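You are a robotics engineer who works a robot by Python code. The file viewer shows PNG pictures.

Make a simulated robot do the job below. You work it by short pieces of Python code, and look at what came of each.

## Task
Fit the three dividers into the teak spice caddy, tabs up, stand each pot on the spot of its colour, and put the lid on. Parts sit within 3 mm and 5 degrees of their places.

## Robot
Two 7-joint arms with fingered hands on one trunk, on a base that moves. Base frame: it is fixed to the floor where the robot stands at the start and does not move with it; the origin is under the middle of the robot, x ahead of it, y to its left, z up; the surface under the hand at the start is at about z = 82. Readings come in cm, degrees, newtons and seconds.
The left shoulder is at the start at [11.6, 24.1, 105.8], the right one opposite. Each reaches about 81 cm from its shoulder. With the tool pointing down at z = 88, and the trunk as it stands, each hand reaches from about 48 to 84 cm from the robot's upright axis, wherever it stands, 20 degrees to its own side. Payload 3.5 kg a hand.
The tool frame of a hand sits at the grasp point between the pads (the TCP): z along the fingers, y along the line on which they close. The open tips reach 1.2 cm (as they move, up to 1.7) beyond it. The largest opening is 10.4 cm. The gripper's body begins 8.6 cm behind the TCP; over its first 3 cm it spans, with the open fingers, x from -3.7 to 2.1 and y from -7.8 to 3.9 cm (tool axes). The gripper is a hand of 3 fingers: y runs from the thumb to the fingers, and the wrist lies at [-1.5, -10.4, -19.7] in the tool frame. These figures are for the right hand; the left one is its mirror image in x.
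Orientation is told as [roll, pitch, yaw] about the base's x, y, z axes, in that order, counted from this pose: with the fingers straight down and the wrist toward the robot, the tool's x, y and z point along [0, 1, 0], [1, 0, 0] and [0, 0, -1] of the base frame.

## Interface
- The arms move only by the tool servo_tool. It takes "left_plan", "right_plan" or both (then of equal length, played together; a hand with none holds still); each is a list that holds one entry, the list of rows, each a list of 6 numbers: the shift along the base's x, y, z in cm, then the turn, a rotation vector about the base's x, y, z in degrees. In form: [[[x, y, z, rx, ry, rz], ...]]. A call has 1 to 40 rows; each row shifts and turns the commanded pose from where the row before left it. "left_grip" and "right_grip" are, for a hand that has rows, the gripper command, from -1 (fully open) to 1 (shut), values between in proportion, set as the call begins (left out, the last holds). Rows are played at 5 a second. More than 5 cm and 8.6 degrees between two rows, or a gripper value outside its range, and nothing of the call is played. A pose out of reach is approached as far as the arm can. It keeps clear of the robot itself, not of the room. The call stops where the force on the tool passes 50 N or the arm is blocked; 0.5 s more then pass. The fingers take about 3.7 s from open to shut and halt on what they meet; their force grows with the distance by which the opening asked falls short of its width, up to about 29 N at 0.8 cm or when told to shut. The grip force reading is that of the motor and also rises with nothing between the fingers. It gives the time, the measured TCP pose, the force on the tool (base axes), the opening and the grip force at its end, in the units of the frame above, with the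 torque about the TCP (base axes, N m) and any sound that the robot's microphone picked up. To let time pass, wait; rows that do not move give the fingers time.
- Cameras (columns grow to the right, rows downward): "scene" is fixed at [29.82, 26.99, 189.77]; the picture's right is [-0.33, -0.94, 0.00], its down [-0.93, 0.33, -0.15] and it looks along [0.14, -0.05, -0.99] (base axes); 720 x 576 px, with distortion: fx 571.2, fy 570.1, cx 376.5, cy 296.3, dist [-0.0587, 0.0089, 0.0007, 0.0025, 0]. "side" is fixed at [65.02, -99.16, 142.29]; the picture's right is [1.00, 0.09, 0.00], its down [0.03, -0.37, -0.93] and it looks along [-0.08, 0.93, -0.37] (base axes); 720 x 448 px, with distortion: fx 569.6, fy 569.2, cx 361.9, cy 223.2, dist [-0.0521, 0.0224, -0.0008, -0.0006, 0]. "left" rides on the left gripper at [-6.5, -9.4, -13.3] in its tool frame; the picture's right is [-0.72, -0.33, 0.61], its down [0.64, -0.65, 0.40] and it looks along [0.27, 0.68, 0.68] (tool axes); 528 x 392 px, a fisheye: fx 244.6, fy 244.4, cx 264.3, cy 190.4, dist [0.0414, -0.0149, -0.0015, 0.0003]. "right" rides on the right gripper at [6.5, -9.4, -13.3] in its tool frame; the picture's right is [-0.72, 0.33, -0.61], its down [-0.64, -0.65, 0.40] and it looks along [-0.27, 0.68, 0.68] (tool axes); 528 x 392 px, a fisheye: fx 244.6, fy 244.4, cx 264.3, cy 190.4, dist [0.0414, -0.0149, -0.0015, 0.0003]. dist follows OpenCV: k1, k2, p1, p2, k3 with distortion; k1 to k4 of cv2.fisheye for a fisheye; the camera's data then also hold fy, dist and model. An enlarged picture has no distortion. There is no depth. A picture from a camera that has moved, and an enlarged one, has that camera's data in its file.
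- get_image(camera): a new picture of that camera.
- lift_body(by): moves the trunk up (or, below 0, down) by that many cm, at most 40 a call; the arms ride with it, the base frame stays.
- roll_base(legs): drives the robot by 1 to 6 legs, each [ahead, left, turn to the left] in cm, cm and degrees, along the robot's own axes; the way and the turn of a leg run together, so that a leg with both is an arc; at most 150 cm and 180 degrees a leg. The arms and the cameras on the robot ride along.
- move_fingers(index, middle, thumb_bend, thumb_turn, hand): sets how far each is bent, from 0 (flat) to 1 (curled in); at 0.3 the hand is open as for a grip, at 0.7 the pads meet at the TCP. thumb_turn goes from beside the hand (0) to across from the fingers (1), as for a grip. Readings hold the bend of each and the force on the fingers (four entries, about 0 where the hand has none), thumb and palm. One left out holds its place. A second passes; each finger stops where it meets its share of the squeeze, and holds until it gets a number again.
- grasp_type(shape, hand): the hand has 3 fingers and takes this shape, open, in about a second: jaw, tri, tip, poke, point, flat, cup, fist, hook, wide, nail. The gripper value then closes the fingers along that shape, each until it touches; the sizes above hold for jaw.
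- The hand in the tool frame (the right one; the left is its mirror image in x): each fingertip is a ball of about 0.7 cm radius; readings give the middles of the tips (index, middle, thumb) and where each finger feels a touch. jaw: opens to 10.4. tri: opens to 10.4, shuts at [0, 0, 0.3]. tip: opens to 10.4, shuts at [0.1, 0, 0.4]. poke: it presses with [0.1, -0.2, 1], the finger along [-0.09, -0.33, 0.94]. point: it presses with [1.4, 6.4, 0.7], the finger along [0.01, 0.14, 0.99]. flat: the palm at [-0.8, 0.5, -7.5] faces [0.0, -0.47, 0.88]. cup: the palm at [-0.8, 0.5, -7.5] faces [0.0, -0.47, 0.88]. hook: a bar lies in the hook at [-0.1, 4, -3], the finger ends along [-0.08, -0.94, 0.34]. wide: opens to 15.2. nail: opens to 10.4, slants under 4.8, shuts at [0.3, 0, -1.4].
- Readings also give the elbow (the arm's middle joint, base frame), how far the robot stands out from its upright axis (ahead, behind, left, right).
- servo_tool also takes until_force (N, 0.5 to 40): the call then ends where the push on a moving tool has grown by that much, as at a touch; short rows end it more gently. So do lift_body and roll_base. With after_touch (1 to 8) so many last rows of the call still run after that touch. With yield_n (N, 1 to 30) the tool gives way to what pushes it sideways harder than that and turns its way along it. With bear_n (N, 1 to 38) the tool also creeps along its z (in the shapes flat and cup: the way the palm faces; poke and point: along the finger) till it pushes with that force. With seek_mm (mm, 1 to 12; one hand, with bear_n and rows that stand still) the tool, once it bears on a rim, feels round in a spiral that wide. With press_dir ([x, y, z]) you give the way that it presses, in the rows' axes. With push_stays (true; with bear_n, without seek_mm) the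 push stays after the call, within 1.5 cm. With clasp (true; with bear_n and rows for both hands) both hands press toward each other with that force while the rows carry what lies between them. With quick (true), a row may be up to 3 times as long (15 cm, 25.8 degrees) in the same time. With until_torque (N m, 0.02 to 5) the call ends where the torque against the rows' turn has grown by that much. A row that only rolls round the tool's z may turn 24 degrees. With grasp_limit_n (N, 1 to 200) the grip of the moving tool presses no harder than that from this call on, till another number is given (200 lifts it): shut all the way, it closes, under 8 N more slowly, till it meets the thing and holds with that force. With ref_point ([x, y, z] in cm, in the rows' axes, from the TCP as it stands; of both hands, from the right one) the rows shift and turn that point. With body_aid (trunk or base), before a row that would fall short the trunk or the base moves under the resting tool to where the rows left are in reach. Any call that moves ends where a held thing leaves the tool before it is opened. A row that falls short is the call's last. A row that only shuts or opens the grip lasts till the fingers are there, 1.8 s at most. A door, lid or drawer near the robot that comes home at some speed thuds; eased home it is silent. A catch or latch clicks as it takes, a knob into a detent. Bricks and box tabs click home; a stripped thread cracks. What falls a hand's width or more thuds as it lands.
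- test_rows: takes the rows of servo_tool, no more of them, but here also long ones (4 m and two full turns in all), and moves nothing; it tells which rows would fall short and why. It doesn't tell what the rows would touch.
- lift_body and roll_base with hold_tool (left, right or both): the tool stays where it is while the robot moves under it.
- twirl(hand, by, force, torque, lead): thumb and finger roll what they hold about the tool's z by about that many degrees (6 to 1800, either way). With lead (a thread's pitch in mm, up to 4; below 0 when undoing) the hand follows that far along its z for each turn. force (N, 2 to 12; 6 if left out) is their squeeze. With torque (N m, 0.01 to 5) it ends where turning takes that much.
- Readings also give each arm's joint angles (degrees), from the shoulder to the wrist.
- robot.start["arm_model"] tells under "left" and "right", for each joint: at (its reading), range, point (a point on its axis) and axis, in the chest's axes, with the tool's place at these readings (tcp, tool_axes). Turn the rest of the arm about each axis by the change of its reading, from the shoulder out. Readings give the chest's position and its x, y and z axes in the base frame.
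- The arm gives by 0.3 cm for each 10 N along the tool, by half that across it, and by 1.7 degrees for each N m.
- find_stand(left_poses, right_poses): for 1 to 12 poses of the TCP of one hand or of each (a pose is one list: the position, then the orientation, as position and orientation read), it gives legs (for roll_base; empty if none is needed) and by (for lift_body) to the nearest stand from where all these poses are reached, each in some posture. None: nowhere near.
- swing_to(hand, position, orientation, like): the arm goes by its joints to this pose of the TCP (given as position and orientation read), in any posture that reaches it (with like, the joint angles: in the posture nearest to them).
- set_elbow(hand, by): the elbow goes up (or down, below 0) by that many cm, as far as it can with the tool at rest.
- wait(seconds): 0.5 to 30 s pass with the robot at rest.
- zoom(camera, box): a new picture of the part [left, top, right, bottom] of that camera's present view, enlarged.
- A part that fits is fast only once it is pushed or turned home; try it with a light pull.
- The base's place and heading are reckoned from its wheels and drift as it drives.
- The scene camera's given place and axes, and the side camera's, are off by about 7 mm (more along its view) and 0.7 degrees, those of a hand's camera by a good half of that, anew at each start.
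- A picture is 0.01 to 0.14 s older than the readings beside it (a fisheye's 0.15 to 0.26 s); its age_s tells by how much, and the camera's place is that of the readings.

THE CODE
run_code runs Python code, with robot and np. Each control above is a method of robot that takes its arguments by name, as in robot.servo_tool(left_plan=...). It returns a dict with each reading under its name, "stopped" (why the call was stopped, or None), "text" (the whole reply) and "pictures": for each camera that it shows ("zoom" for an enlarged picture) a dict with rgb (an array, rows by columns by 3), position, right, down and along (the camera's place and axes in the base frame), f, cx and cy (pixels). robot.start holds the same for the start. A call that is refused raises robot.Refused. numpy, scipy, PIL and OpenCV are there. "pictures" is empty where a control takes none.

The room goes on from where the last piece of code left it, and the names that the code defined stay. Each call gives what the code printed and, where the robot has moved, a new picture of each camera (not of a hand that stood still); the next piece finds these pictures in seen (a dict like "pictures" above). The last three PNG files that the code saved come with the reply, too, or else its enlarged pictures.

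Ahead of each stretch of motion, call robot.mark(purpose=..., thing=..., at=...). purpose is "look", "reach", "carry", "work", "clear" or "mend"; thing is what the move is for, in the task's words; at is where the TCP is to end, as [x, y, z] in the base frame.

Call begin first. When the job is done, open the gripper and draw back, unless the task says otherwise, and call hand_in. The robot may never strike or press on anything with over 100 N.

Request:
begin()

```text
The code runs in /workdir/runs/start0.
time_s: 0.0
left_position: [43.71, 36.29, 110.91]
left_orientation: [0.0, 0.0, 0.0]
left_wrist_force: [0.8, 0.5, -0.8]
left_wrist_torque: [-0.03, -0.02, 0.0]
left_finger_gap: 10.36
left_finger_force: 0.0
left_shape: jaw
left_bend: [0.3, 0.3, 0.3, 0.97]
left_finger forces: [0.0, 0.0, 0.0, 0.0, 0.0, 0.0]
left_fingertips: [[-0.65, 5.83, 0.26], [1.03, 5.83, 0.37], [0.0, -5.88, 0.2]]
left_joint angles: [107.4, 69.8, -33.9, 116.0, 89.1, -115.2, 40.2]
left_elbow: [23.55, 51.67, 108.43]
right_position: [55.13, -0.01, 117.31]
right_orientation: [0.0, -0.1, 0.0]
right_wrist_force: [-0.3, 0.7, 0.0]
right_wrist_torque: [-0.03, 0.02, -0.01]
right_finger_gap: 10.34
right_finger_force: 0.0
right_shape: jaw
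right_bend: [0.3, 0.3, 0.3, 0.97]
right_finger forces: [0.0, 0.1, 0.0, 0.0, 0.1, 0.0]
right_fingertips: [[0.67, 5.86, 0.35], [-1.15, 5.92, 0.41], [0.03, -5.91, 0.21]]
right_joint angles: [129.0, 1.1, -56.3, 70.2, 63.6, -115.2, 59.0]
right_elbow: [38.92, -22.29, 119.22]
trunk travel left (down, up): [-15.7, 59.7]
robot x, y, heading: [-0.02, -0.03, 0.3]
stands out: [62.7, 24.0, 59.2, 30.6]
chest position: [9.74, 0.0, 106.42]
chest axes: [[0.963, 0.0, -0.2696], [0.0, 1.0, 0.0], [0.2696, 0.0, 0.963]]
at 0 s; pictures: scene, right, left, side
```

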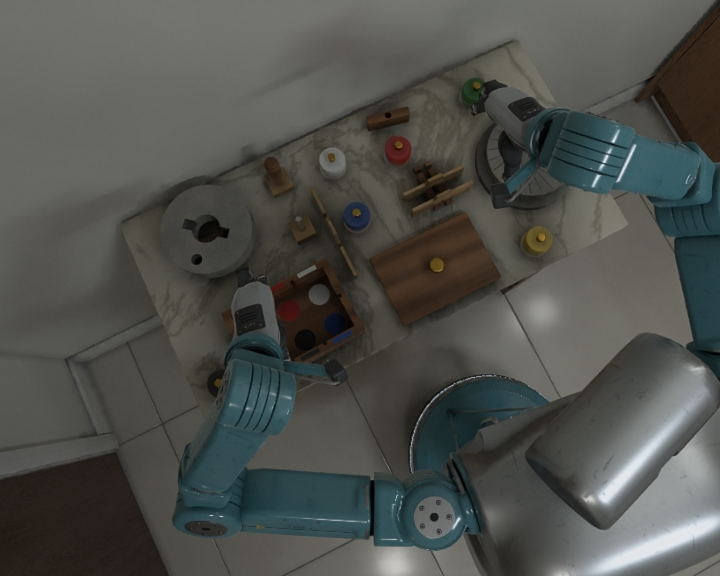

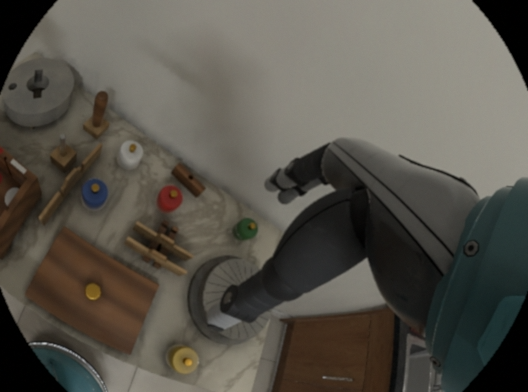

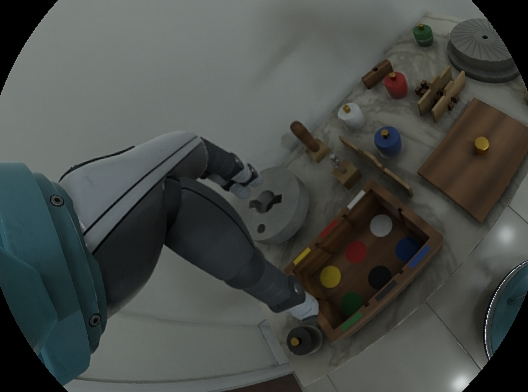

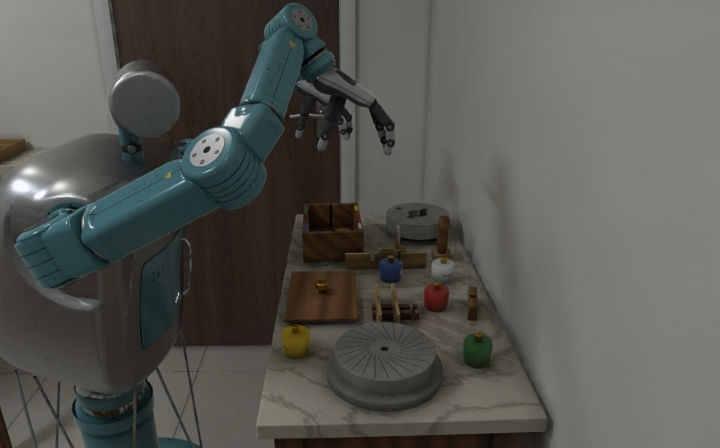

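```python
from PIL import Image
import cv2, json
print(robot.start.keys())
print(robot.start['arm_model'])
print({k:(v if k!='rgb' else v.shape) for k,v in robot.start['pictures']['left'].items()})
Z={}
def zoom(cam,box,name):
    r=robot.zoom(camera=cam,box=box)
    p=r['pictures']['zoom']; Z[name]=p
    Image.fromarray(p['rgb']).save(name+'.png')
    print(name,{k:(v if k!='rgb' else v.shape) for k,v in p.items()})
    return p
zoom('scene',[200,230,380,390],'s_caddy')
zoom('scene',[280,130,490,300],'s_div')
zoom('side',[280,190,470,340],'d_div')
```

```text
dict_keys(['stopped', 'text', 'time_s', 'left_position', 'left_orientation', 'left_wrist_force', 'left_wrist_torque', 'left_finger_gap', 'left_finger_force', 'left_shape', 'left_bend', 'left_finger forces', 'left_fingertips', 'left_joint angles', 'left_elbow', 'right_position', 'right_orientation', 'right_wrist_force', 'right_wrist_torque', 'right_finger_gap', 'right_finger_force', 'right_shape', 'right_bend', 'right_finger forces', 'right_fingertips', 'right_joint angles', 'right_elbow', 'trunk travel left (down, up)', 'robot x, y, heading', 'stands out', 'chest position', 'chest axes', 'pictures', 'arm_model'])
{'left': {'at': [107.39, 69.8, -33.89, 115.98, 89.09, -115.17, 40.21], 'range': [[-66.0, 170.0], [-23.0, 147.0], [-147.0, 147.0], [2.0, 144.0], [-164.0, 164.0], [-115.0, 115.0], [-172.0, 172.0]], 'point': [[2.0, 17.35, 0.0], [2.0, 24.05, 0.0], [4.98, 32.54, 0.93], [12.66, 51.8, 5.84], [14.55, 48.78, 14.49], [16.1, 37.72, 29.78], [20.47, 37.72, 26.44]], 'axis': [[0.0, -1.0, 0.0], [-0.2988, 0.0, 0.9543], [-0.3295, -0.9385, -0.1032], [0.9101, -0.2866, -0.2993], [-0.0816, 0.5842, -0.8075], [-0.3919, -0.7637, -0.513], [-0.7947, 0.0, 0.607]], 'slides': [False, False, False, False, False, False, False], 'tcp': [31.47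, 36.21, 13.6], 'tool_axes': [[-0.0001, 1.0, -0.0001], [0.963, 0.0001, 0.2694], [0.2694, -0.0001, -0.963]]}, 'right': {'at': [129.0, 1.08, -56.26, 70.21, 63.56, -115.17, 58.98], 'range': [[-66.0, 170.0], [-23.0, 147.0], [-147.0, 147.0], [2.0, 144.0], [-164.0, 164.0], [-115.0, 115.0], [-172.0, 172.0]], 'point': [[2.0, -17.35, 0.0], [2.0, -24.05, 0.0], [9.03, -24.22, 5.69], [24.47, -22.23, 20.25], [26.41, -16.18, 27.12], [25.38, -1.49, 39.01], [29.75, -1.49, 35.67]], 'axis': [[0.0, -1.0, 0.0], [0.6293, 0.0, -0.7771], [0.777, -0.0189, 0.6292], [-0.5315, -0.5553, 0.6396], [-0.0543, 0.7759, 0.6285], [0.5203, -0.5152, 0.6811], [0.7945, -0.0005, -0.6073]], 'slides': [False, False, False, False, False, False, False], 'tcp': [40.75, 0.01, 22.83], 'tool_axes': [[0.0004, 1.0, -0.0004], [0.9631, -0.0003, 0.269], [0.269, -0.0005, -0.9631]]}}
{'position': array([ 34.14,  29.65, 124.05]), 'right': array([-0.3276, -0.7188, -0.6133]), 'down': array([-0.6532,  0.6412, -0.4026]), 'along': array([ 0.6826,  0.2687, -0.6796]), 'f': 244.6, 'cx': 264.3, 'cy': 190.4, 'fy': 244.4, 'dist': array([ 0.0414, -0.0149, -0.0015,  0.0003]), 'model': 'fisheye', 'age_s': 0.22, 'rgb': (392, 528, 3)}
s_caddy {'position': array([ 29.82,  26.99, 189.77]), 'right': array([-0.3303, -0.9439,  0.    ]), 'down': array([-0.9328,  0.3264, -0.1526]), 'along': array([ 0.144 , -0.0504, -0.9883]), 'f': 2044.8, 'cx': 672.6, 'cy': 239.8, 'age_s': 0.112, 'rgb': (579, 720, 3)}
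s_div {'position': array([ 29.82,  26.99, 189.77]), 'right': array([-0.3303, -0.9439,  0.    ]), 'down': array([-0.9328,  0.3264, -0.1526]), 'along': array([ 0.144 , -0.0504, -0.9883]), 'f': 1924.2, 'cx': 331.9, 'cy': 565.9, 'age_s': 0.112, 'rgb': (579, 720, 3)}
d_div {'position': array([ 65.02, -99.16, 142.29]), 'right': array([0.9958, 0.0911, 0.    ]), 'down': array([ 0.0337, -0.3687, -0.929 ]), 'along': array([-0.0847,  0.9251, -0.3702]), 'f': 1701.1, 'cx': 320.4, 'cy': 99.2, 'age_s': 0.093, 'rgb': (450, 720, 3)}
at 0 s; pictures: s_caddy.png, s_div.png, d_div.png
```

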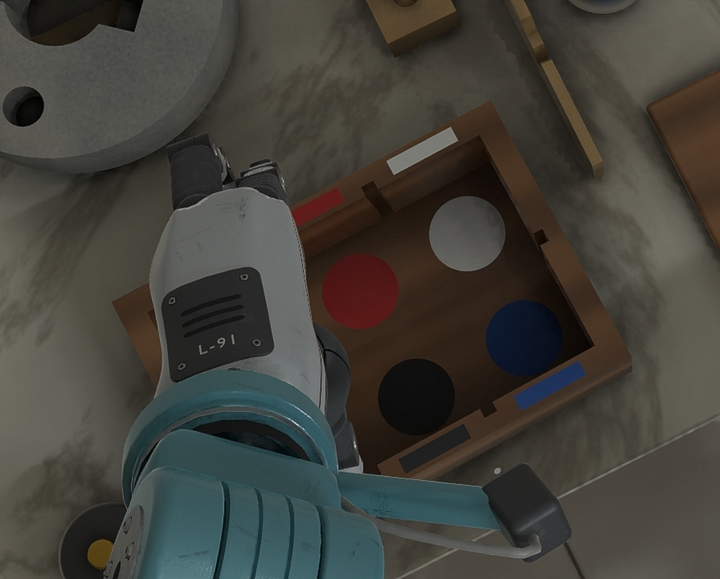

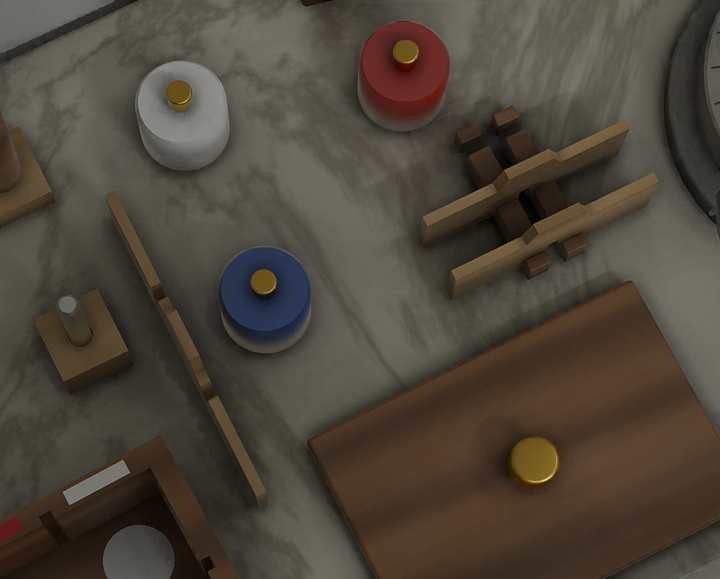

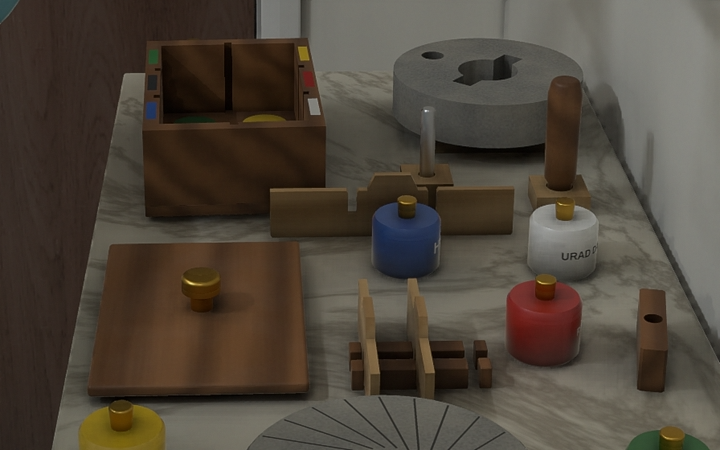

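```python
zoom('side',[335,230,435,290],'d_long')
zoom('side',[355,270,435,335],'d_short')
zoom('side',[290,195,380,270],'d_caddy')
```

```text
d_long {'position': array([ 65.02, -99.16, 142.29]), 'right': array([0.9958, 0.0911, 0.    ]), 'down': array([ 0.0337, -0.3687, -0.929 ]), 'along': array([-0.0847,  0.9251, -0.3702]), 'f': 4094.0, 'cx': 193.6, 'cy': -40.4, 'age_s': 0.093, 'rgb': (450, 720, 3)}
d_short {'position': array([ 65.02, -99.16, 142.29]), 'right': array([0.9958, 0.0911, 0.    ]), 'down': array([ 0.0337, -0.3687, -0.929 ]), 'along': array([-0.0847,  0.9251, -0.3702]), 'f': 3917.5, 'cx': 131.2, 'cy': -322.3, 'age_s': 0.093, 'rgb': (450, 720, 3)}
d_caddy {'position': array([ 65.02, -99.16, 142.29]), 'right': array([0.9958, 0.0911, 0.    ]), 'down': array([ 0.0337, -0.3687, -0.929 ]), 'along': array([-0.0847,  0.9251, -0.3702]), 'f': 3411.6, 'cx': 521.3, 'cy': 168.8, 'age_s': 0.093, 'rgb': (450, 720, 3)}
at 0 s; pictures: d_long.png, d_short.png, d_caddy.png
```

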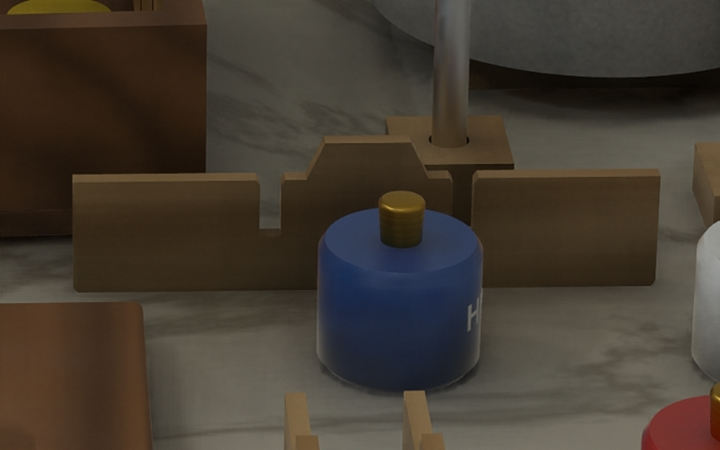

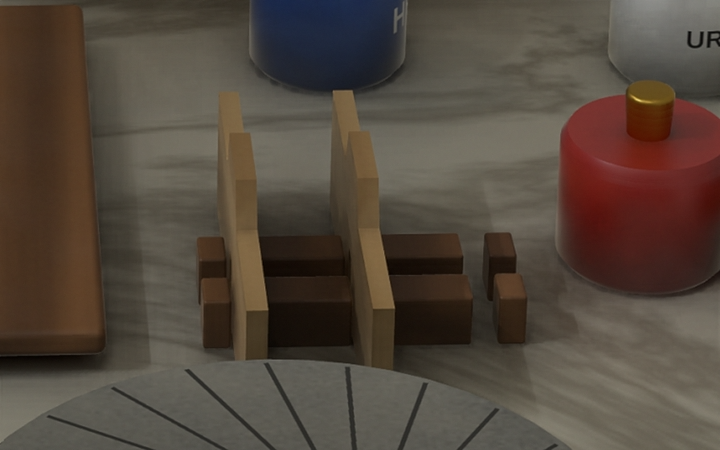

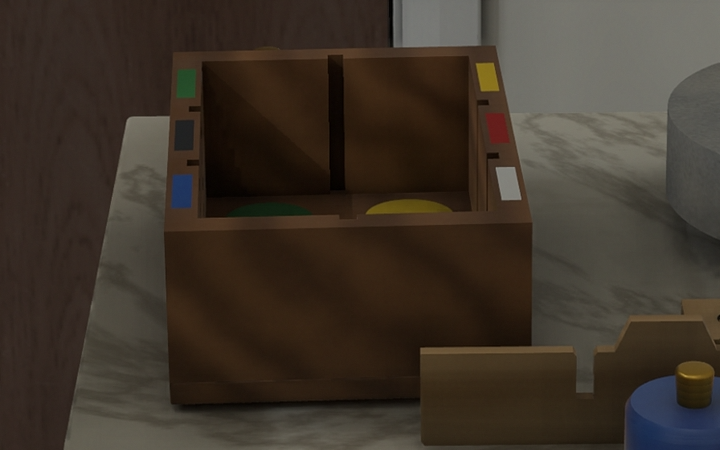

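```python
zoom('scene',[280,180,390,285],'s_long')
zoom('scene',[390,145,490,230],'s_short')
zoom('left',[270,170,460,370],'l_caddy')
```

```text
s_long {'position': array([ 29.82,  26.99, 189.77]), 'right': array([-0.3303, -0.9439,  0.    ]), 'down': array([-0.9328,  0.3264, -0.1526]), 'along': array([ 0.144 , -0.0504, -0.9883]), 'f': 3121.3, 'cx': 588.2, 'cy': 640.2, 'age_s': 0.112, 'rgb': (579, 720, 3)}
s_short {'position': array([ 29.82,  26.99, 189.77]), 'right': array([-0.3303, -0.9439,  0.    ]), 'down': array([-0.9328,  0.3264, -0.1526]), 'along': array([ 0.144 , -0.0504, -0.9883]), 'f': 3840.3, 'cx': -68.3, 'cy': 1025.6, 'age_s': 0.112, 'rgb': (579, 720, 3)}
l_caddy {'position': array([ 34.14,  29.65, 124.05]), 'right': array([-0.3276, -0.7188, -0.6133]), 'down': array([-0.6532,  0.6412, -0.4026]), 'along': array([ 0.6826,  0.2687, -0.6796]), 'f': 403.6, 'cx': -5.3, 'cy': 42.0, 'age_s': 0.22, 'rgb': (528, 528, 3)}
at 0 s; pictures: s_long.png, s_short.png, l_caddy.png
```

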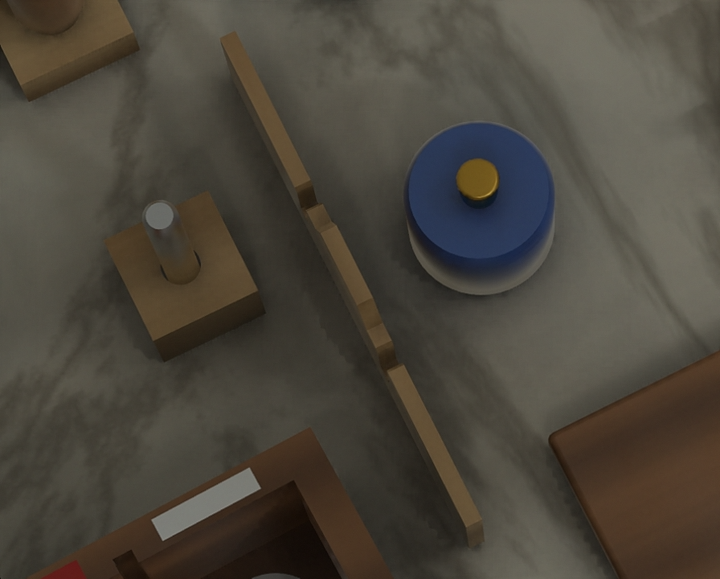

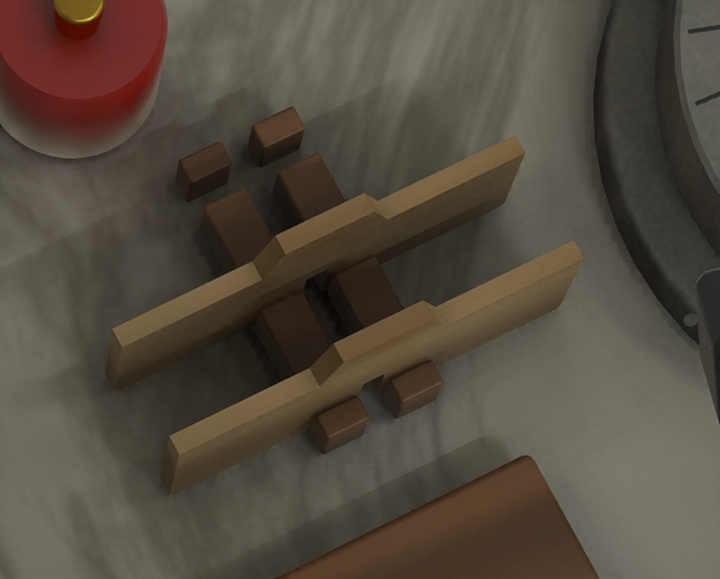

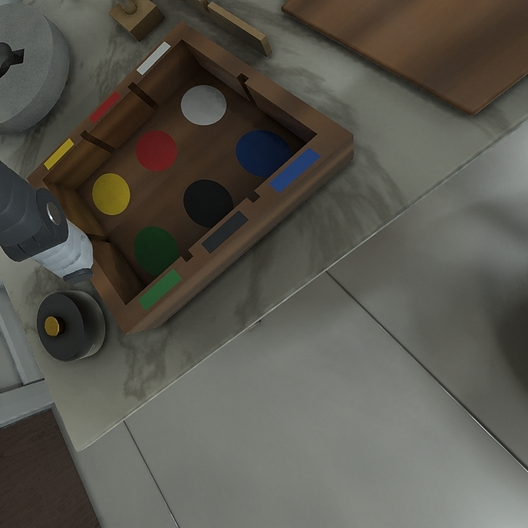

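```python
from scipy.spatial.transform import Rotation as Rot
from scipy.optimize import least_squares
np.set_printoptions(precision=2,suppress=True,linewidth=150)
def camR(p): 
    M=np.array([p['right'],p['down'],p['along']],float).T
    u,s,vt=np.linalg.svd(M); return u@vt
def ray(p,uv):
    d=np.array([(uv[0]-p['cx'])/p['f'],(uv[1]-p['cy'])/p['f'],1.0]); d=camR(p)@d
    return np.array(p['position'],float),d/np.linalg.norm(d)
def proj(p,X):
    q=(np.atleast_2d(X)-p['position'])@camR(p)
    return np.squeeze(np.c_[p['f']*q[:,0]/q[:,2]+p['cx'],p['f']*q[:,1]/q[:,2]+p['cy']])
def onz(p,uv,z):
    o,d=ray(p,uv); return o+d*(z-o[2])/d[2]
def tri(obs):
    A=np.zeros((3,3));b=np.zeros(3); rs=[]
    for p,uv in obs:
        if isinstance(p,str): p=Z[p]
        o,d=ray(p,uv); M=np.eye(3)-np.outer(d,d);A+=M;b+=M@o; rs.append((o,M))
    X=np.linalg.solve(A,b)
    return X,np.array([np.linalg.norm(M@(X-o)) for o,M in rs])
def enh(im,g=0.6):
    a=im.astype(float)/255; hi=np.percentile(a,99.7)
    return (np.clip(a/hi,0,1)**g*255).astype(np.uint8)
def zoom(cam,box,name,save=True,g=0.65):
    r=robot.zoom(camera=cam,box=[int(round(b)) for b in box])
    p=r['pictures']['zoom']; p['cam']=cam; p['box']=box; Z[name]=p
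    if save: Image.fromarray(enh(p['rgb'],g)).save(name+'.png')
    return p
print('long near top',tri([('s_long',(475,523)),('d_long',(74,178))]))
print('long far top',tri([('s_long',(228,36)),('d_long',(659,173))]))
print('long near bottom',tri([('s_long',(484,538)),('d_long',(74,292))]))
print('blue knob',tri([('s_long',(478,179)),('d_long',(402,200))]))
print('red knob',tri([('s_div',(405,52)),('d_short',(651,91))]))
print('caddy far right top',tri([('s_caddy',(491,100)),('d_caddy',(531,222))]))
print('caddy near right top',tri([('s_caddy',(632,357)),('d_caddy',(165,231))]))
print('caddy far left top',tri([('s_caddy',(111,302)),('d_caddy',(496,45))]))
print('short near R top',tri([('s_short',(579,250)),('d_short',(257,310))]))
print('short near L top',tri([('s_short',(174,444)),('d_short',(229,93))]))
r=robot.zoom(camera='side',box=[280,60,410,170]); print(r['text'], r.keys())
zoom('side',[280,50,410,170],'d_hands')
zoom('right',[60,120,270,300],'r_a')
zoom('left',[320,40,528,220],'l_a')
```

```text
long near top (array([49.96, 23.92, 85.12]), array([0.21, 0.21]))
long far top (array([69.31, 26.46, 84.95]), array([0.15, 0.15]))
long near bottom (array([50.04, 23.66, 81.05]), array([0.3, 0.3]))
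blue knob (array([60.99, 19.99, 86.62]), array([0.18, 0.18]))
red knob (array([71.21,  8.07, 86.44]), array([0.11, 0.11]))
caddy far right top (array([53.99, 28.09, 89.13]), array([0.23, 0.23]))
caddy near right top (array([39.41, 25.63, 89.17]), array([0.21, 0.21]))
caddy far left top (array([50.5 , 49.1 , 89.16]), array([0.23, 0.23]))
short near R top (array([59.96, -3.2 , 84.88]), array([0.17, 0.17]))
short near L top (array([58.33,  9.65, 84.95]), array([0.21, 0.21]))
4.06 times; it has an f, cx and cy of its own dict_keys(['stopped', 'text', '4.06 times; it has an f, cx and cy of its own', 'pictures'])
at 0 s; pictures: d_hands.png, r_a.png, l_a.png
```

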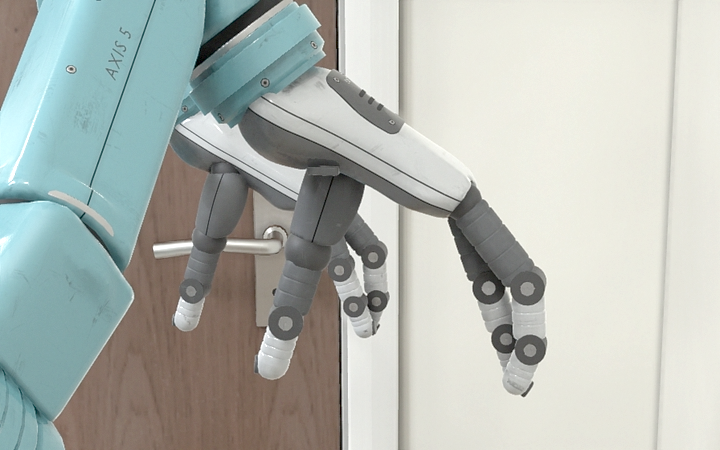

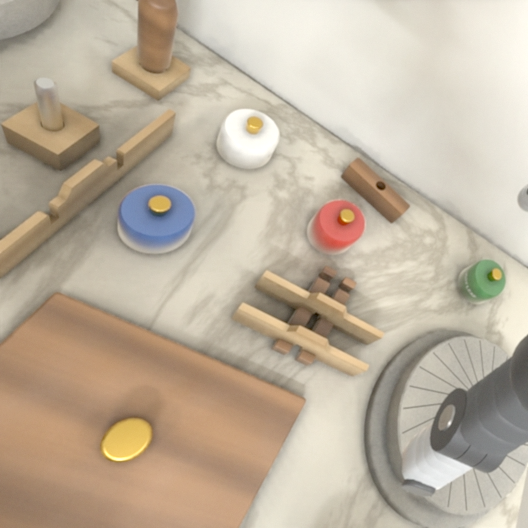

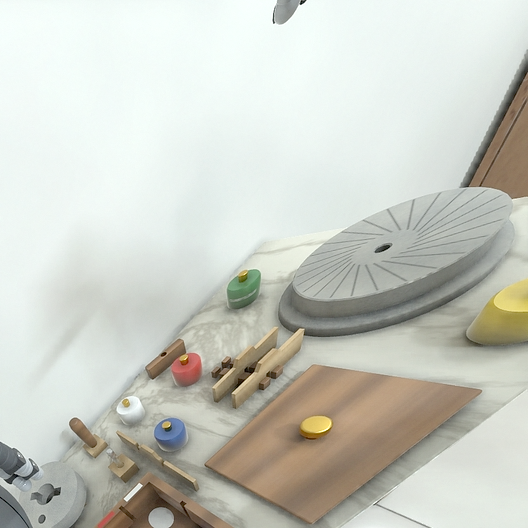

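```python
from PIL import ImageDraw
CUR={}
def refresh(cams=('scene','side','left','right')):
    for c in cams:
        CUR[c]=robot.get_image(camera=c)['pictures'][c]; CUR[c]['cam']=c
refresh()
DEL={c:np.zeros(6) for c in ('scene','side','left','right')}   # camera-frame corrections: shift cm, rotvec deg
def pose(p,D=None):
    d=(D or DEL)[p['cam']]; R0=camR(p)
    return np.array(p['position'],float)+R0@d[:3], R0@Rot.from_rotvec(np.radians(d[3:])).as_matrix()
def rawpix(p,q):
    q=np.atleast_2d(q).astype(float)
    K=np.array([[p['f'],0,p['cx']],[0,p.get('fy',p['f']),p['cy']],[0,0,1.]])
    if p.get('model')=='fisheye':
        r=np.hypot(q[:,0],q[:,1]); th=np.arctan2(r,q[:,2]); k=p['dist']
        td=th*(1+k[0]*th**2+k[1]*th**4+k[2]*th**6+k[3]*th**8); s=td/np.maximum(r,1e-9)
        return np.c_[K[0,0]*q[:,0]*s+K[0,2],K[1,1]*q[:,1]*s+K[1,2]]
    if 'dist' in p:
        return cv2.projectPoints(q.reshape(-1,1,3),np.zeros(3),np.zeros(3),K,np.array(p['dist'],float))[0].reshape(-1,2)
    return np.c_[K[0,0]*q[:,0]/q[:,2]+K[0,2],K[1,1]*q[:,1]/q[:,2]+K[1,2]]
def view(cam,X,half,size=240,up=None,g=0.65,aspect=1.0):
    """virtual pinhole view centred on X, +-half cm wide"""
    p=CUR[cam]; o,R=pose(p); q=R.T@(np.array(X,float)-o); dist=np.linalg.norm(q); a=q/dist
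    if up is None: up=[1,0,0] if cam=='scene' else [0,0,1]
    dn=-R.T@np.array(up,float); dn-=a*(dn@a); dn/=np.linalg.norm(dn); V=np.c_[np.cross(dn,a),dn,a]
    W=size;H=int(size*aspect); f=W/2/(half/dist)
    uu,vv=np.meshgrid(np.arange(W),np.arange(H))
    dirs=np.stack([(uu-W/2)/f,(vv-H/2)/f,np.ones_like(uu,float)],-1)@V.T
    e=np.concatenate([dirs[0,::8],dirs[-1,::8],dirs[::8,0],dirs[::8,-1],dirs[-1:,-1]]); px=rawpix(p,e)
    h,w=p['rgb'].shape[:2]
    box=[max(0,int(px[:,0].min())-2),max(0,int(px[:,1].min())-2),min(w,int(px[:,0].max())+3),min(h,int(px[:,1].max())+3)]
    v=dict(cam=cam,position=np.array(p['position']),right=p['right'],down=p['down'],along=p['along'],V=V,f=f,cx=W/2,cy=H/2)
    try:
        if box[2]-box[0]<4 or box[3]-box[1]<4: raise ValueError('out of view')
        for i,m in ((0,w),(1,h)):
            if box[i+2]-box[i]<24:
                c=(box[i]+box[i+2])//2; c=min(max(c,12),m-12); box[i],box[i+2]=c-12,c+12
        z=robot.zoom(camera=cam,box=box)['pictures']['zoom']
        mx=(z['f']*dirs[...,0]/dirs[...,2]+z['cx']).astype(np.float32); my=(z['f']*dirs[...,1]/dirs[...,2]+z['cy']).astype(np.float32)
        src=z['rgb']; sc=z['f']/f
        if sc>1.3: src=cv2.GaussianBlur(src,(0,0),0.4*sc)
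        v['rgb']=cv2.remap(src,mx,my,cv2.INTER_CUBIC)
        for k in ('position','right','down','along'): v[k]=np.array(z[k])
    except Exception as ex:
        print(cam,'view failed',ex); v['rgb']=np.zeros((H,W,3),np.uint8)+1
    v['disp']=enh(v['rgb'],g)
    return v
def vdir(v,uv):
    d=v['V']@np.array([(uv[0]-v['cx'])/v['f'],(uv[1]-v['cy'])/v['f'],1.]); return d/np.linalg.norm(d)
def vproj(v,X,D=None):
    o,R=pose(v,D); q=(np.atleast_2d(X)-o)@R@v['V']
    return np.squeeze(np.c_[v['f']*q[:,0]/q[:,2]+v['cx'],v['f']*q[:,1]/q[:,2]+v['cy']])
def vray(v,uv):
    o,R=pose(v); return o,R@vdir(v,uv)
def vonz(v,uv,z):
    o,d=vray(v,uv); return o+d*(z-o[2])/d[2]
def vtri(obs):
    A=np.zeros((3,3));b=np.zeros(3); rs=[]
    for v,uv in obs:
        o,d=vray(v,uv); M=np.eye(3)-np.outer(d,d);A+=M;b+=M@o; rs.append((o,M))
    X=np.linalg.solve(A,b)
    return X,np.array([np.linalg.norm(M@(X-o)) for o,M in rs])
MON={}
def montage(name,views,cols,labels=None):
    H,W=views[0]['rgb'].shape[:2]; rows=(len(views)+cols-1)//cols
    im=Image.new('RGB',(cols*W,rows*H))
    for i,v in enumerate(views): im.paste(Image.fromarray(v['disp']),((i%cols)*W,(i//cols)*H))
    d=ImageDraw.Draw(im)
    for i,v in enumerate(views):
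        d.rectangle([(i%cols)*W,(i//cols)*H,(i%cols+1)*W,(i//cols+1)*H],outline=(0,0,0))
        d.text(((i%cols)*W+3,(i//cols)*H+2),(labels[i] if labels else v['cam']),fill=(255,0,255))
    im.save(name+'.png'); MON[name]=(views,cols,W,H)
def at(name,x,y):
    views,cols,W,H=MON[name]; i=int(y//H)*cols+int(x//W); return views[i],(x%W,y%H)
print({k:v for k,v in CUR['scene'].items() if k!='rgb'})
vs=[view('scene',[45,37.5,88],14,900), view('left',[45,37.5,88],14,900),view('side',[45,37.5,86],10,900,aspect=.9)]
for v,n in zip(vs,['A','B','C']): montage(n,[v],1)
```

```text
{'position': array([ 29.82,  26.99, 189.77]), 'right': array([-0.33, -0.94,  0.  ]), 'down': array([-0.93,  0.33, -0.15]), 'along': array([ 0.14, -0.05, -0.99]), 'f': 571.2, 'cx': 376.5, 'cy': 296.3, 'fy': 570.1, 'dist': array([-0.06,  0.01,  0.  ,  0.  ,  0.  ]), 'model': 'radial', 'age_s': 0.112, 'cam': 'scene'}
at 0 s; pictures: A.png, B.png, C.png
```

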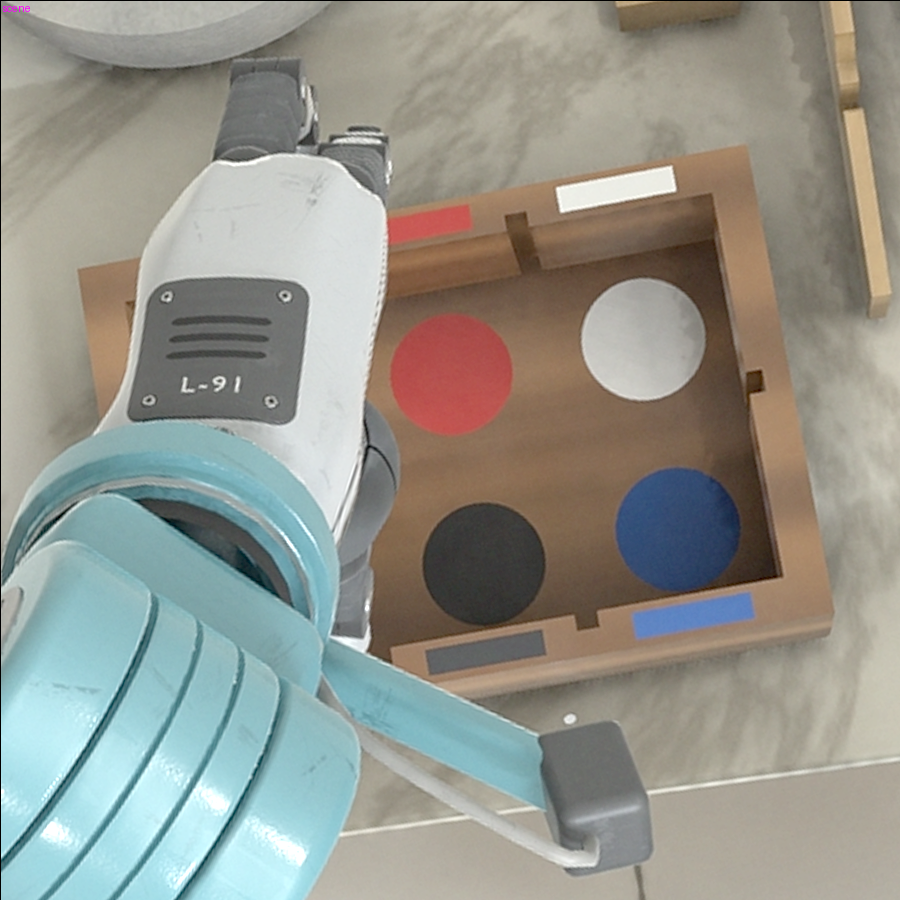

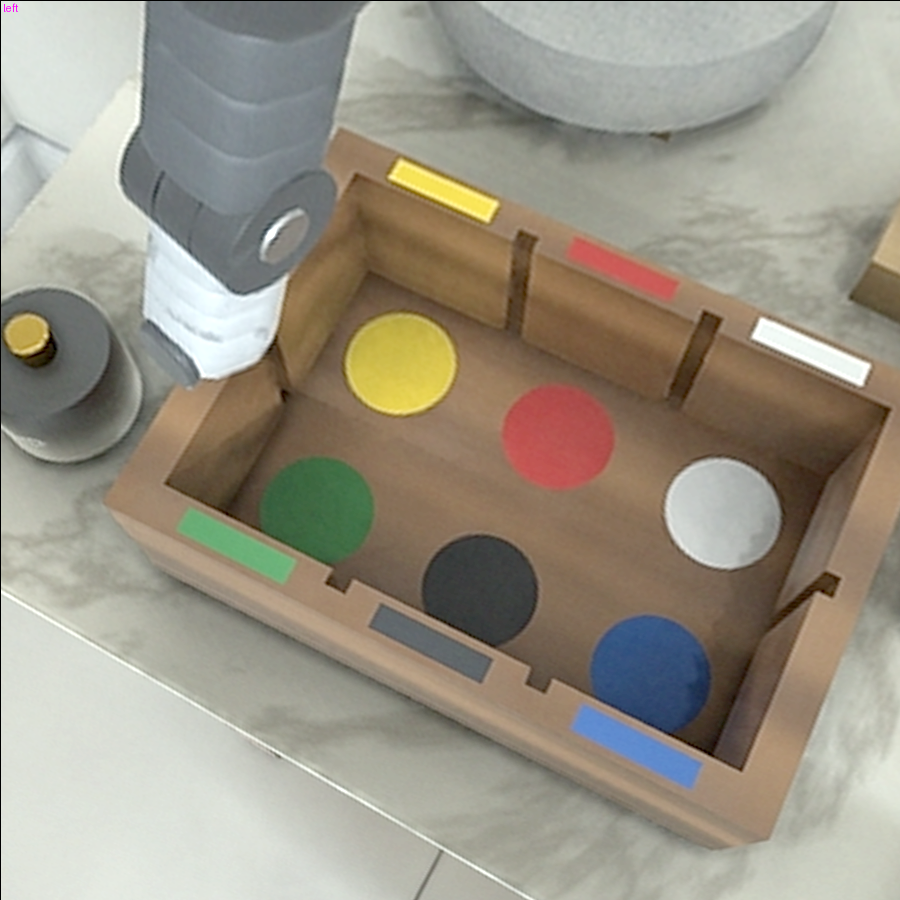

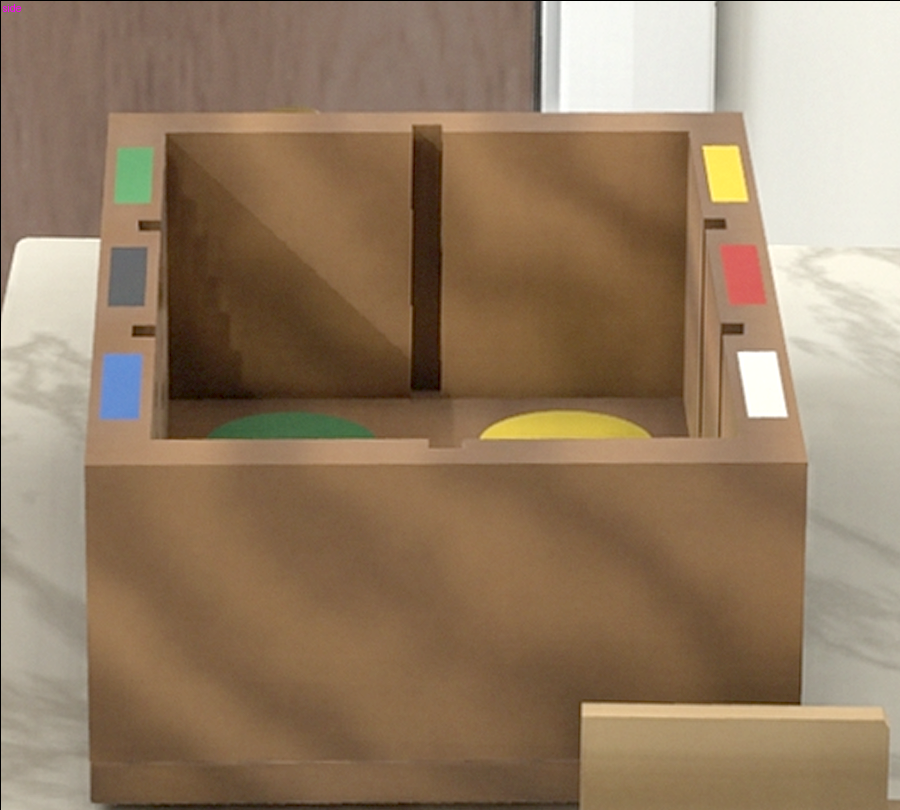

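```python
from scipy import ndimage as ndi
def blob(v,uv,tol=None):
    im=cv2.GaussianBlur(v['disp'],(0,0),1.0).astype(float); x,y=int(uv[0]),int(uv[1])
    c=np.median(im[y-3:y+4,x-3:x+4].reshape(-1,3),0); D=np.linalg.norm(im-c,axis=2)
    t=tol or 25
    for it in range(3):
        lab,n=ndi.label(D<t); m=ndi.binary_fill_holes(lab==lab[y,x])
        ring=ndi.binary_dilation(m,iterations=7)&~ndi.binary_dilation(m,iterations=4)
        if tol is None: t=0.5*np.median(D[ring])
    ys,xs=np.nonzero(m); return (xs.mean(),ys.mean()),m.sum()
OBS=[]  # (name, view, uv, sigma_px)
def add(n,mon,x,y,s=1.5,b=False):
    v,uv=at(mon,x,y)
    if b:
        uv2,a=blob(v,uv); print(n,mon,np.round(uv2,1),a); uv=uv2; s=0.7
    OBS.append((n,v,uv,s))
for n,x,y in [('Lw',616,189),('Lb',693,615),('Lk',486,652),('Sr',452,374),('Sw',643,339),('Sk',484,563),('Sb',678,529)]: add(n,'A',x,y,b=True)
for n,x,y in [('Lw',811,351),('Lb',637,746),('Lk',431,643),('Lg',237,546),('Ly',443,190),('Lr',623,268),('Sr',558,436),('Sw',722,513),('Sy',401,363)]: add(n,'B',x,y,b=True)
for n,x,y in [('Lw',762,384),('Lb',121,386),('Lk',127,277),('Lg',134,175),('Ly',725,173),('Lr',743,274)]: add(n,'C',x,y,b=True)
for n,x,y in [('cFR',747,146),('cNR',833,611),('cFL',78,270),('iFR',712,194),('iNR',783,576)]: add(n,'A',x,y)
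for n,x,y in [('cFL',341,128),('cNL',105,501),('cNR',768,839),('iFL',357,174),('iNL',165,484),('iNR',742,771),('iFR',891,409)]: add(n,'B',x,y)
for n,x,y in [('cNL',110,113),('cFL',742,112),('cNR',85,464),('cFR',807,462),('iNL',166,133),('iFL',688,131),('iNR',151,439)]: add(n,'C',x,y)
sc=CUR['scene']
def rawonz(cam,uv,z):
    p=CUR[cam];K=np.array([[p['f'],0,p['cx']],[0,p['fy'],p['cy']],[0,0,1.]])
    pts=np.array(uv,float).reshape(1,1,2)
    n=(cv2.fisheye.undistortPoints(pts,K,np.array(p['dist'])) if p['model']=='fisheye' else cv2.undistortPoints(pts,K,np.array(p['dist']))).ravel()
    o,R=pose(p); d=R@np.r_[n,1]; return o+d*(z-o[2])/d[2]
K0={'blue':rawonz('scene',(356,212),86.6),'white':rawonz('scene',(331,157),86.6),'red':rawonz('scene',(398,145),86.6),'green':rawonz('scene',(477,86),86.6),'yellow':rawonz('scene',(541,237),86.6),'black':rawonz('scene',(219,383),86.6),'lid':rawonz('scene',(437,265),85)}
print(K0)
vs=[];lb=[]
for k in ['blue','white','red','green']:
    for c in ['scene','side','left','right']: vs.append(view(c,K0[k],3.2,240)); lb.append(k+' '+c)
montage('K1',vs,4,lb)
vs=[];lb=[]
for k in ['yellow','black','lid']:
    for c in ['scene','side','left','right']: vs.append(view(c,K0[k],3.2,240)); lb.append(k+' '+c)
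montage('K2',vs,4,lb)
```

```text
Lw A [615.6 188.7] 3095
Lb A [692.9 615.2] 3191
Lk A [485.3 652.1] 3106
Sr A [451. 375.] 11447
Sw A [644.  333.1] 3248
Sk A [609.7 481. ] 38583
Sb A [673.8 529.5] 11092
Lw B [811. 351.] 2906
Lb B [636.4 746.1] 3826
Lk B [430.7 642.8] 3556
Lg B [235.9 545.2] 3140
Ly B [443.9 190.2] 1558
Lr B [621.8 268.6] 2430
Sr B [557.3 437.1] 8946
Sw B [726.3 508. ] 3960
Sy B [397.6 360.5] 3365
Lw C [761.9 384. ] 2550
Lb C [120.7 386.1] 2519
Lk C [127.3 276.4] 2188
Lg C [133.5 175. ] 1925
Ly C [725.  173.6] 2018
Lr C [742.5 274.3] 2169
{'blue': array([61.24, 20.07, 86.6 ]), 'white': array([73.17, 21.04, 86.6 ]), 'red': array([71.22,  8.16, 86.6 ]), 'green': array([ 77.78, -10.58,  86.6 ]), 'yellow': array([ 45.32, -10.92,  86.6 ]), 'black': array([39.31, 53.7 , 86.6 ]), 'lid': array([46.96,  8.99, 85.  ])}
right view failed out of view
at 0 s; pictures: K1.png, K2.png
```

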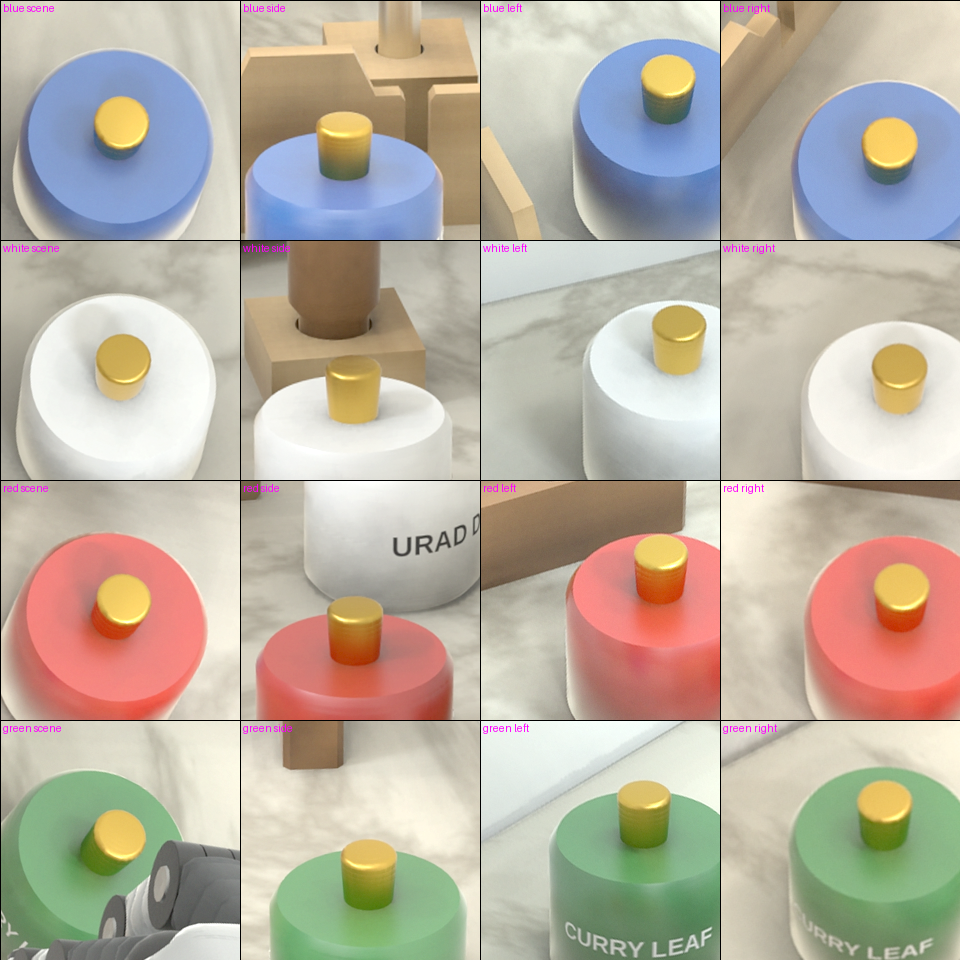

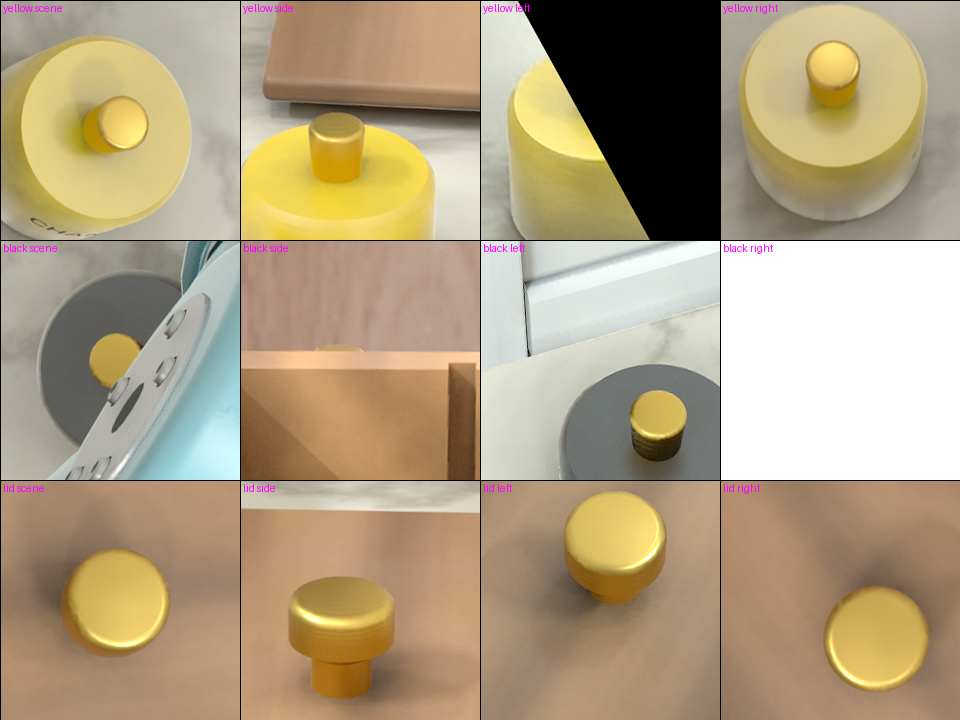

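```python
OBS=[o for o in OBS if not (o[0] in('Sw','Sk','Sb','Sy'))]
for n,x,y in [('Sw',643,339),('Sk',484,563),('Sb',678,529)]: add(n,'A',x,y)
for n,x,y in [('Sw',722.5,513),('Sy',401,363)]: add(n,'B',x,y)
for n,pts in {'blue':[(121.5,122),(344.5,123),(668,73),(889.5,141)],'white':[(123.5,358),(353.5,365),(679,323),(899.5,364)],'red':[(124,599),(355,608),(661,551),(902,585)],'green':[(120,834),(369,852),(644,795),(884.5,801)]}.items():
    for x,y in pts: add('K'+n,'K1',x,y)
for n,pts in {'yellow':[(124,122),(336.5,126),(833,65)],'black':[(116,361),(658,414)],'lid':[(120,598),(341.5,598),(615.5,531),(877,636)]}.items():
    for x,y in pts: add('K'+n,'K2',x,y)
R0=np.array([[0,1,0],[1,0,0],[0,0,-1.]]).T
def toolR(o): return Rot.from_euler('xyz',o,degrees=True).as_matrix()@R0
ST=dict(robot.start)
def tips(h,s=None):
    s=s or ST; return np.array(s[h+'_position'])+np.array(s[h+'_fingertips'])@toolR(s[h+'_orientation']).T
P={}; KNOWN={}
def ba(extra=None,verbose=True):
    global P
    names=sorted({o[0] for o in OBS})
    names=[n for n in names if n in KNOWN or sum(o[0]==n for o in OBS)>1]
    X0=[KNOWN[n][0] if n in KNOWN else vtri([(o[1],o[2]) for o in OBS if o[0]==n])[0] for n in names]
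    cams=list(DEL); ob=[o for o in OBS if o[0] in names]
    ci=np.array([cams.index(o[1]['cam']) for o in ob]); pi=np.array([names.index(o[0]) for o in ob])
    O=np.array([o[1]['position'] for o in ob],float); RR=np.array([camR(o[1]) for o in ob]); VV=np.array([o[1]['V'] for o in ob])
    F=np.array([o[1]['f'] for o in ob]); UV=np.array([(o[2][0]-o[1]['cx'],o[2][1]-o[1]['cy']) for o in ob]); S=np.array([o[3] for o in ob])
    sig=np.array([[.5,.5,.9,.5,.5,.5] if c in('scene','side') else [.3,.3,.45,.3,.3,.3] for c in cams])
    def res(x):
        D=x[:24].reshape(4,6); X=x[24:].reshape(-1,3); dR=Rot.from_rotvec(np.radians(D[:,3:])).as_matrix()
        q=np.einsum('ni,nij->nj',X[pi]-O,RR)-D[ci,:3]; q=np.einsum('ni,nij->nj',q,dR[ci]); q=np.einsum('ni,nij->nj',q,VV)
        r=[((F[:,None]*q[:,:2]/q[:,2:]-UV)/S[:,None]).ravel(),(D/sig).ravel()]
        for n,(Xk,s) in KNOWN.items():
            if n in names: r.append((X[names.index(n)]-Xk)/s)
        if extra: r.append(np.array(extra(dict(zip(names,X)))))
        return np.concatenate(r)
    x0=np.r_[np.array([DEL[c] for c in cams]).ravel(),np.ravel(X0)]
    s=least_squares(res,x0,loss='soft_l1',f_scale=2.5)
    C=np.linalg.inv(s.jac.T@s.jac); sd=np.sqrt(np.diag(C))
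    for i,c in enumerate(cams): DEL[c]=s.x[6*i:6*i+6].copy(); print(c,DEL[c],'+-',sd[6*i:6*i+6])
    P=dict(zip(names,s.x[24:].reshape(-1,3))); r=res(s.x)[:2*len(ob)].reshape(-1,2)
    print('rms',np.sqrt((r**2).mean()))
    for o,e in zip(ob,r):
        if np.abs(e).max()>2.5: print(' big',o[0],o[1]['cam'],e*o[3])
    if verbose:
        for i,n in enumerate(names): print(n,P[n],sd[24+3*i:27+3*i])
def level(X):
    r=[]
    for grp,s in ((['Kblue','Kwhite','Kred','Kgreen','Kyellow','Kblack'],0.02),(['Lw','Lb','Lk','Lg','Ly','Lr'],0.01),(['cFL','cFR','cNL','cNR','iFL','iFR','iNL','iNR'],0.01)):
        z=np.array([X[g][2] for g in grp if g in X]); r+=list((z-z.mean())/s)
    return r
ba(level)
def circ(v,X,r,col=(255,0,0)):
    uv=vproj(v,X); rr=r*v['f']/np.linalg.norm(X-pose(v)[0])
    cv2.circle(v['disp'],tuple(int(16*a) for a in uv),int(16*rr),col,1,cv2.LINE_AA,4)
vs=[];lb=[]
for h in ('left','right'):
    for c in ('side',h):
        for i,t in enumerate(tips(h)):
            v=view(c,t,2.5,240); circ(v,t,0.7); vs.append(v); lb.append(f'{h} {i} {c}')
montage('T',vs,3,lb)
```

```text
scene [ 0.56 -0.29  0.58  0.53  0.48  0.2 ] +- [0.34 0.33 0.46 0.18 0.18 0.16]
side [-0.12  0.31  0.35  0.02  0.42 -0.17] +- [0.36 0.32 0.71 0.06 0.15 0.08]
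left [-0.26  0.29 -0.19 -0.06 -0.   -0.29] +- [0.23 0.25 0.27 0.14 0.15 0.12]
right [ 0.17 -0.05  0.21 -0.01  0.17 -0.15] +- [0.23 0.22 0.26 0.19 0.19 0.17]
rms 0.2907982245583009
Kblack [40.07 51.7  87.17] [0.29 0.35 0.36]
Kblue [61.71 18.22 87.17] [0.29 0.24 0.35]
Kgreen [ 78.37 -12.38  87.17] [0.34 0.29 0.36]
Klid [47.56  7.34 85.64] [0.25 0.23 0.36]
Kred [71.72  6.25 87.17] [0.31 0.24 0.36]
Kwhite [73.67 19.09 87.17] [0.33 0.25 0.36]
Kyellow [ 45.79 -12.6   87.17] [0.24 0.28 0.35]
Lb [40.36 28.21 89.55] [0.26 0.25 0.34]
Lg [38.3  40.74 89.55] [0.27 0.29 0.35]
Lk [39.33 34.47 89.55] [0.27 0.27 0.35]
Lr [52.49 36.67 89.55] [0.28 0.28 0.35]
Lw [53.53 30.38 89.55] [0.28 0.26 0.34]
Ly [51.48 42.9  89.55] [0.29 0.3  0.35]
Sr [49.04 36.09 82.82] [0.29 0.28 0.44]
Sw [50.09 29.81 82.87] [0.3  0.26 0.53]
cFL [51.42 47.09 89.54] [0.29 0.32 0.35]
cFR [54.82 26.34 89.54] [0.28 0.25 0.35]
cNL [37.03 44.72 89.54] [0.28 0.31 0.35]
cNR [40.41 24.02 89.54] [0.26 0.24 0.35]
iFL [50.34 45.58 89.54] [0.29 0.32 0.35]
iFR [53.3  27.44 89.54] [0.27 0.25 0.35]
iNL [38.51 43.64 89.54] [0.28 0.31 0.35]
iNR [41.5  25.51 89.54] [0.26 0.24 0.35]
at 0 s; pictures: T.png
```

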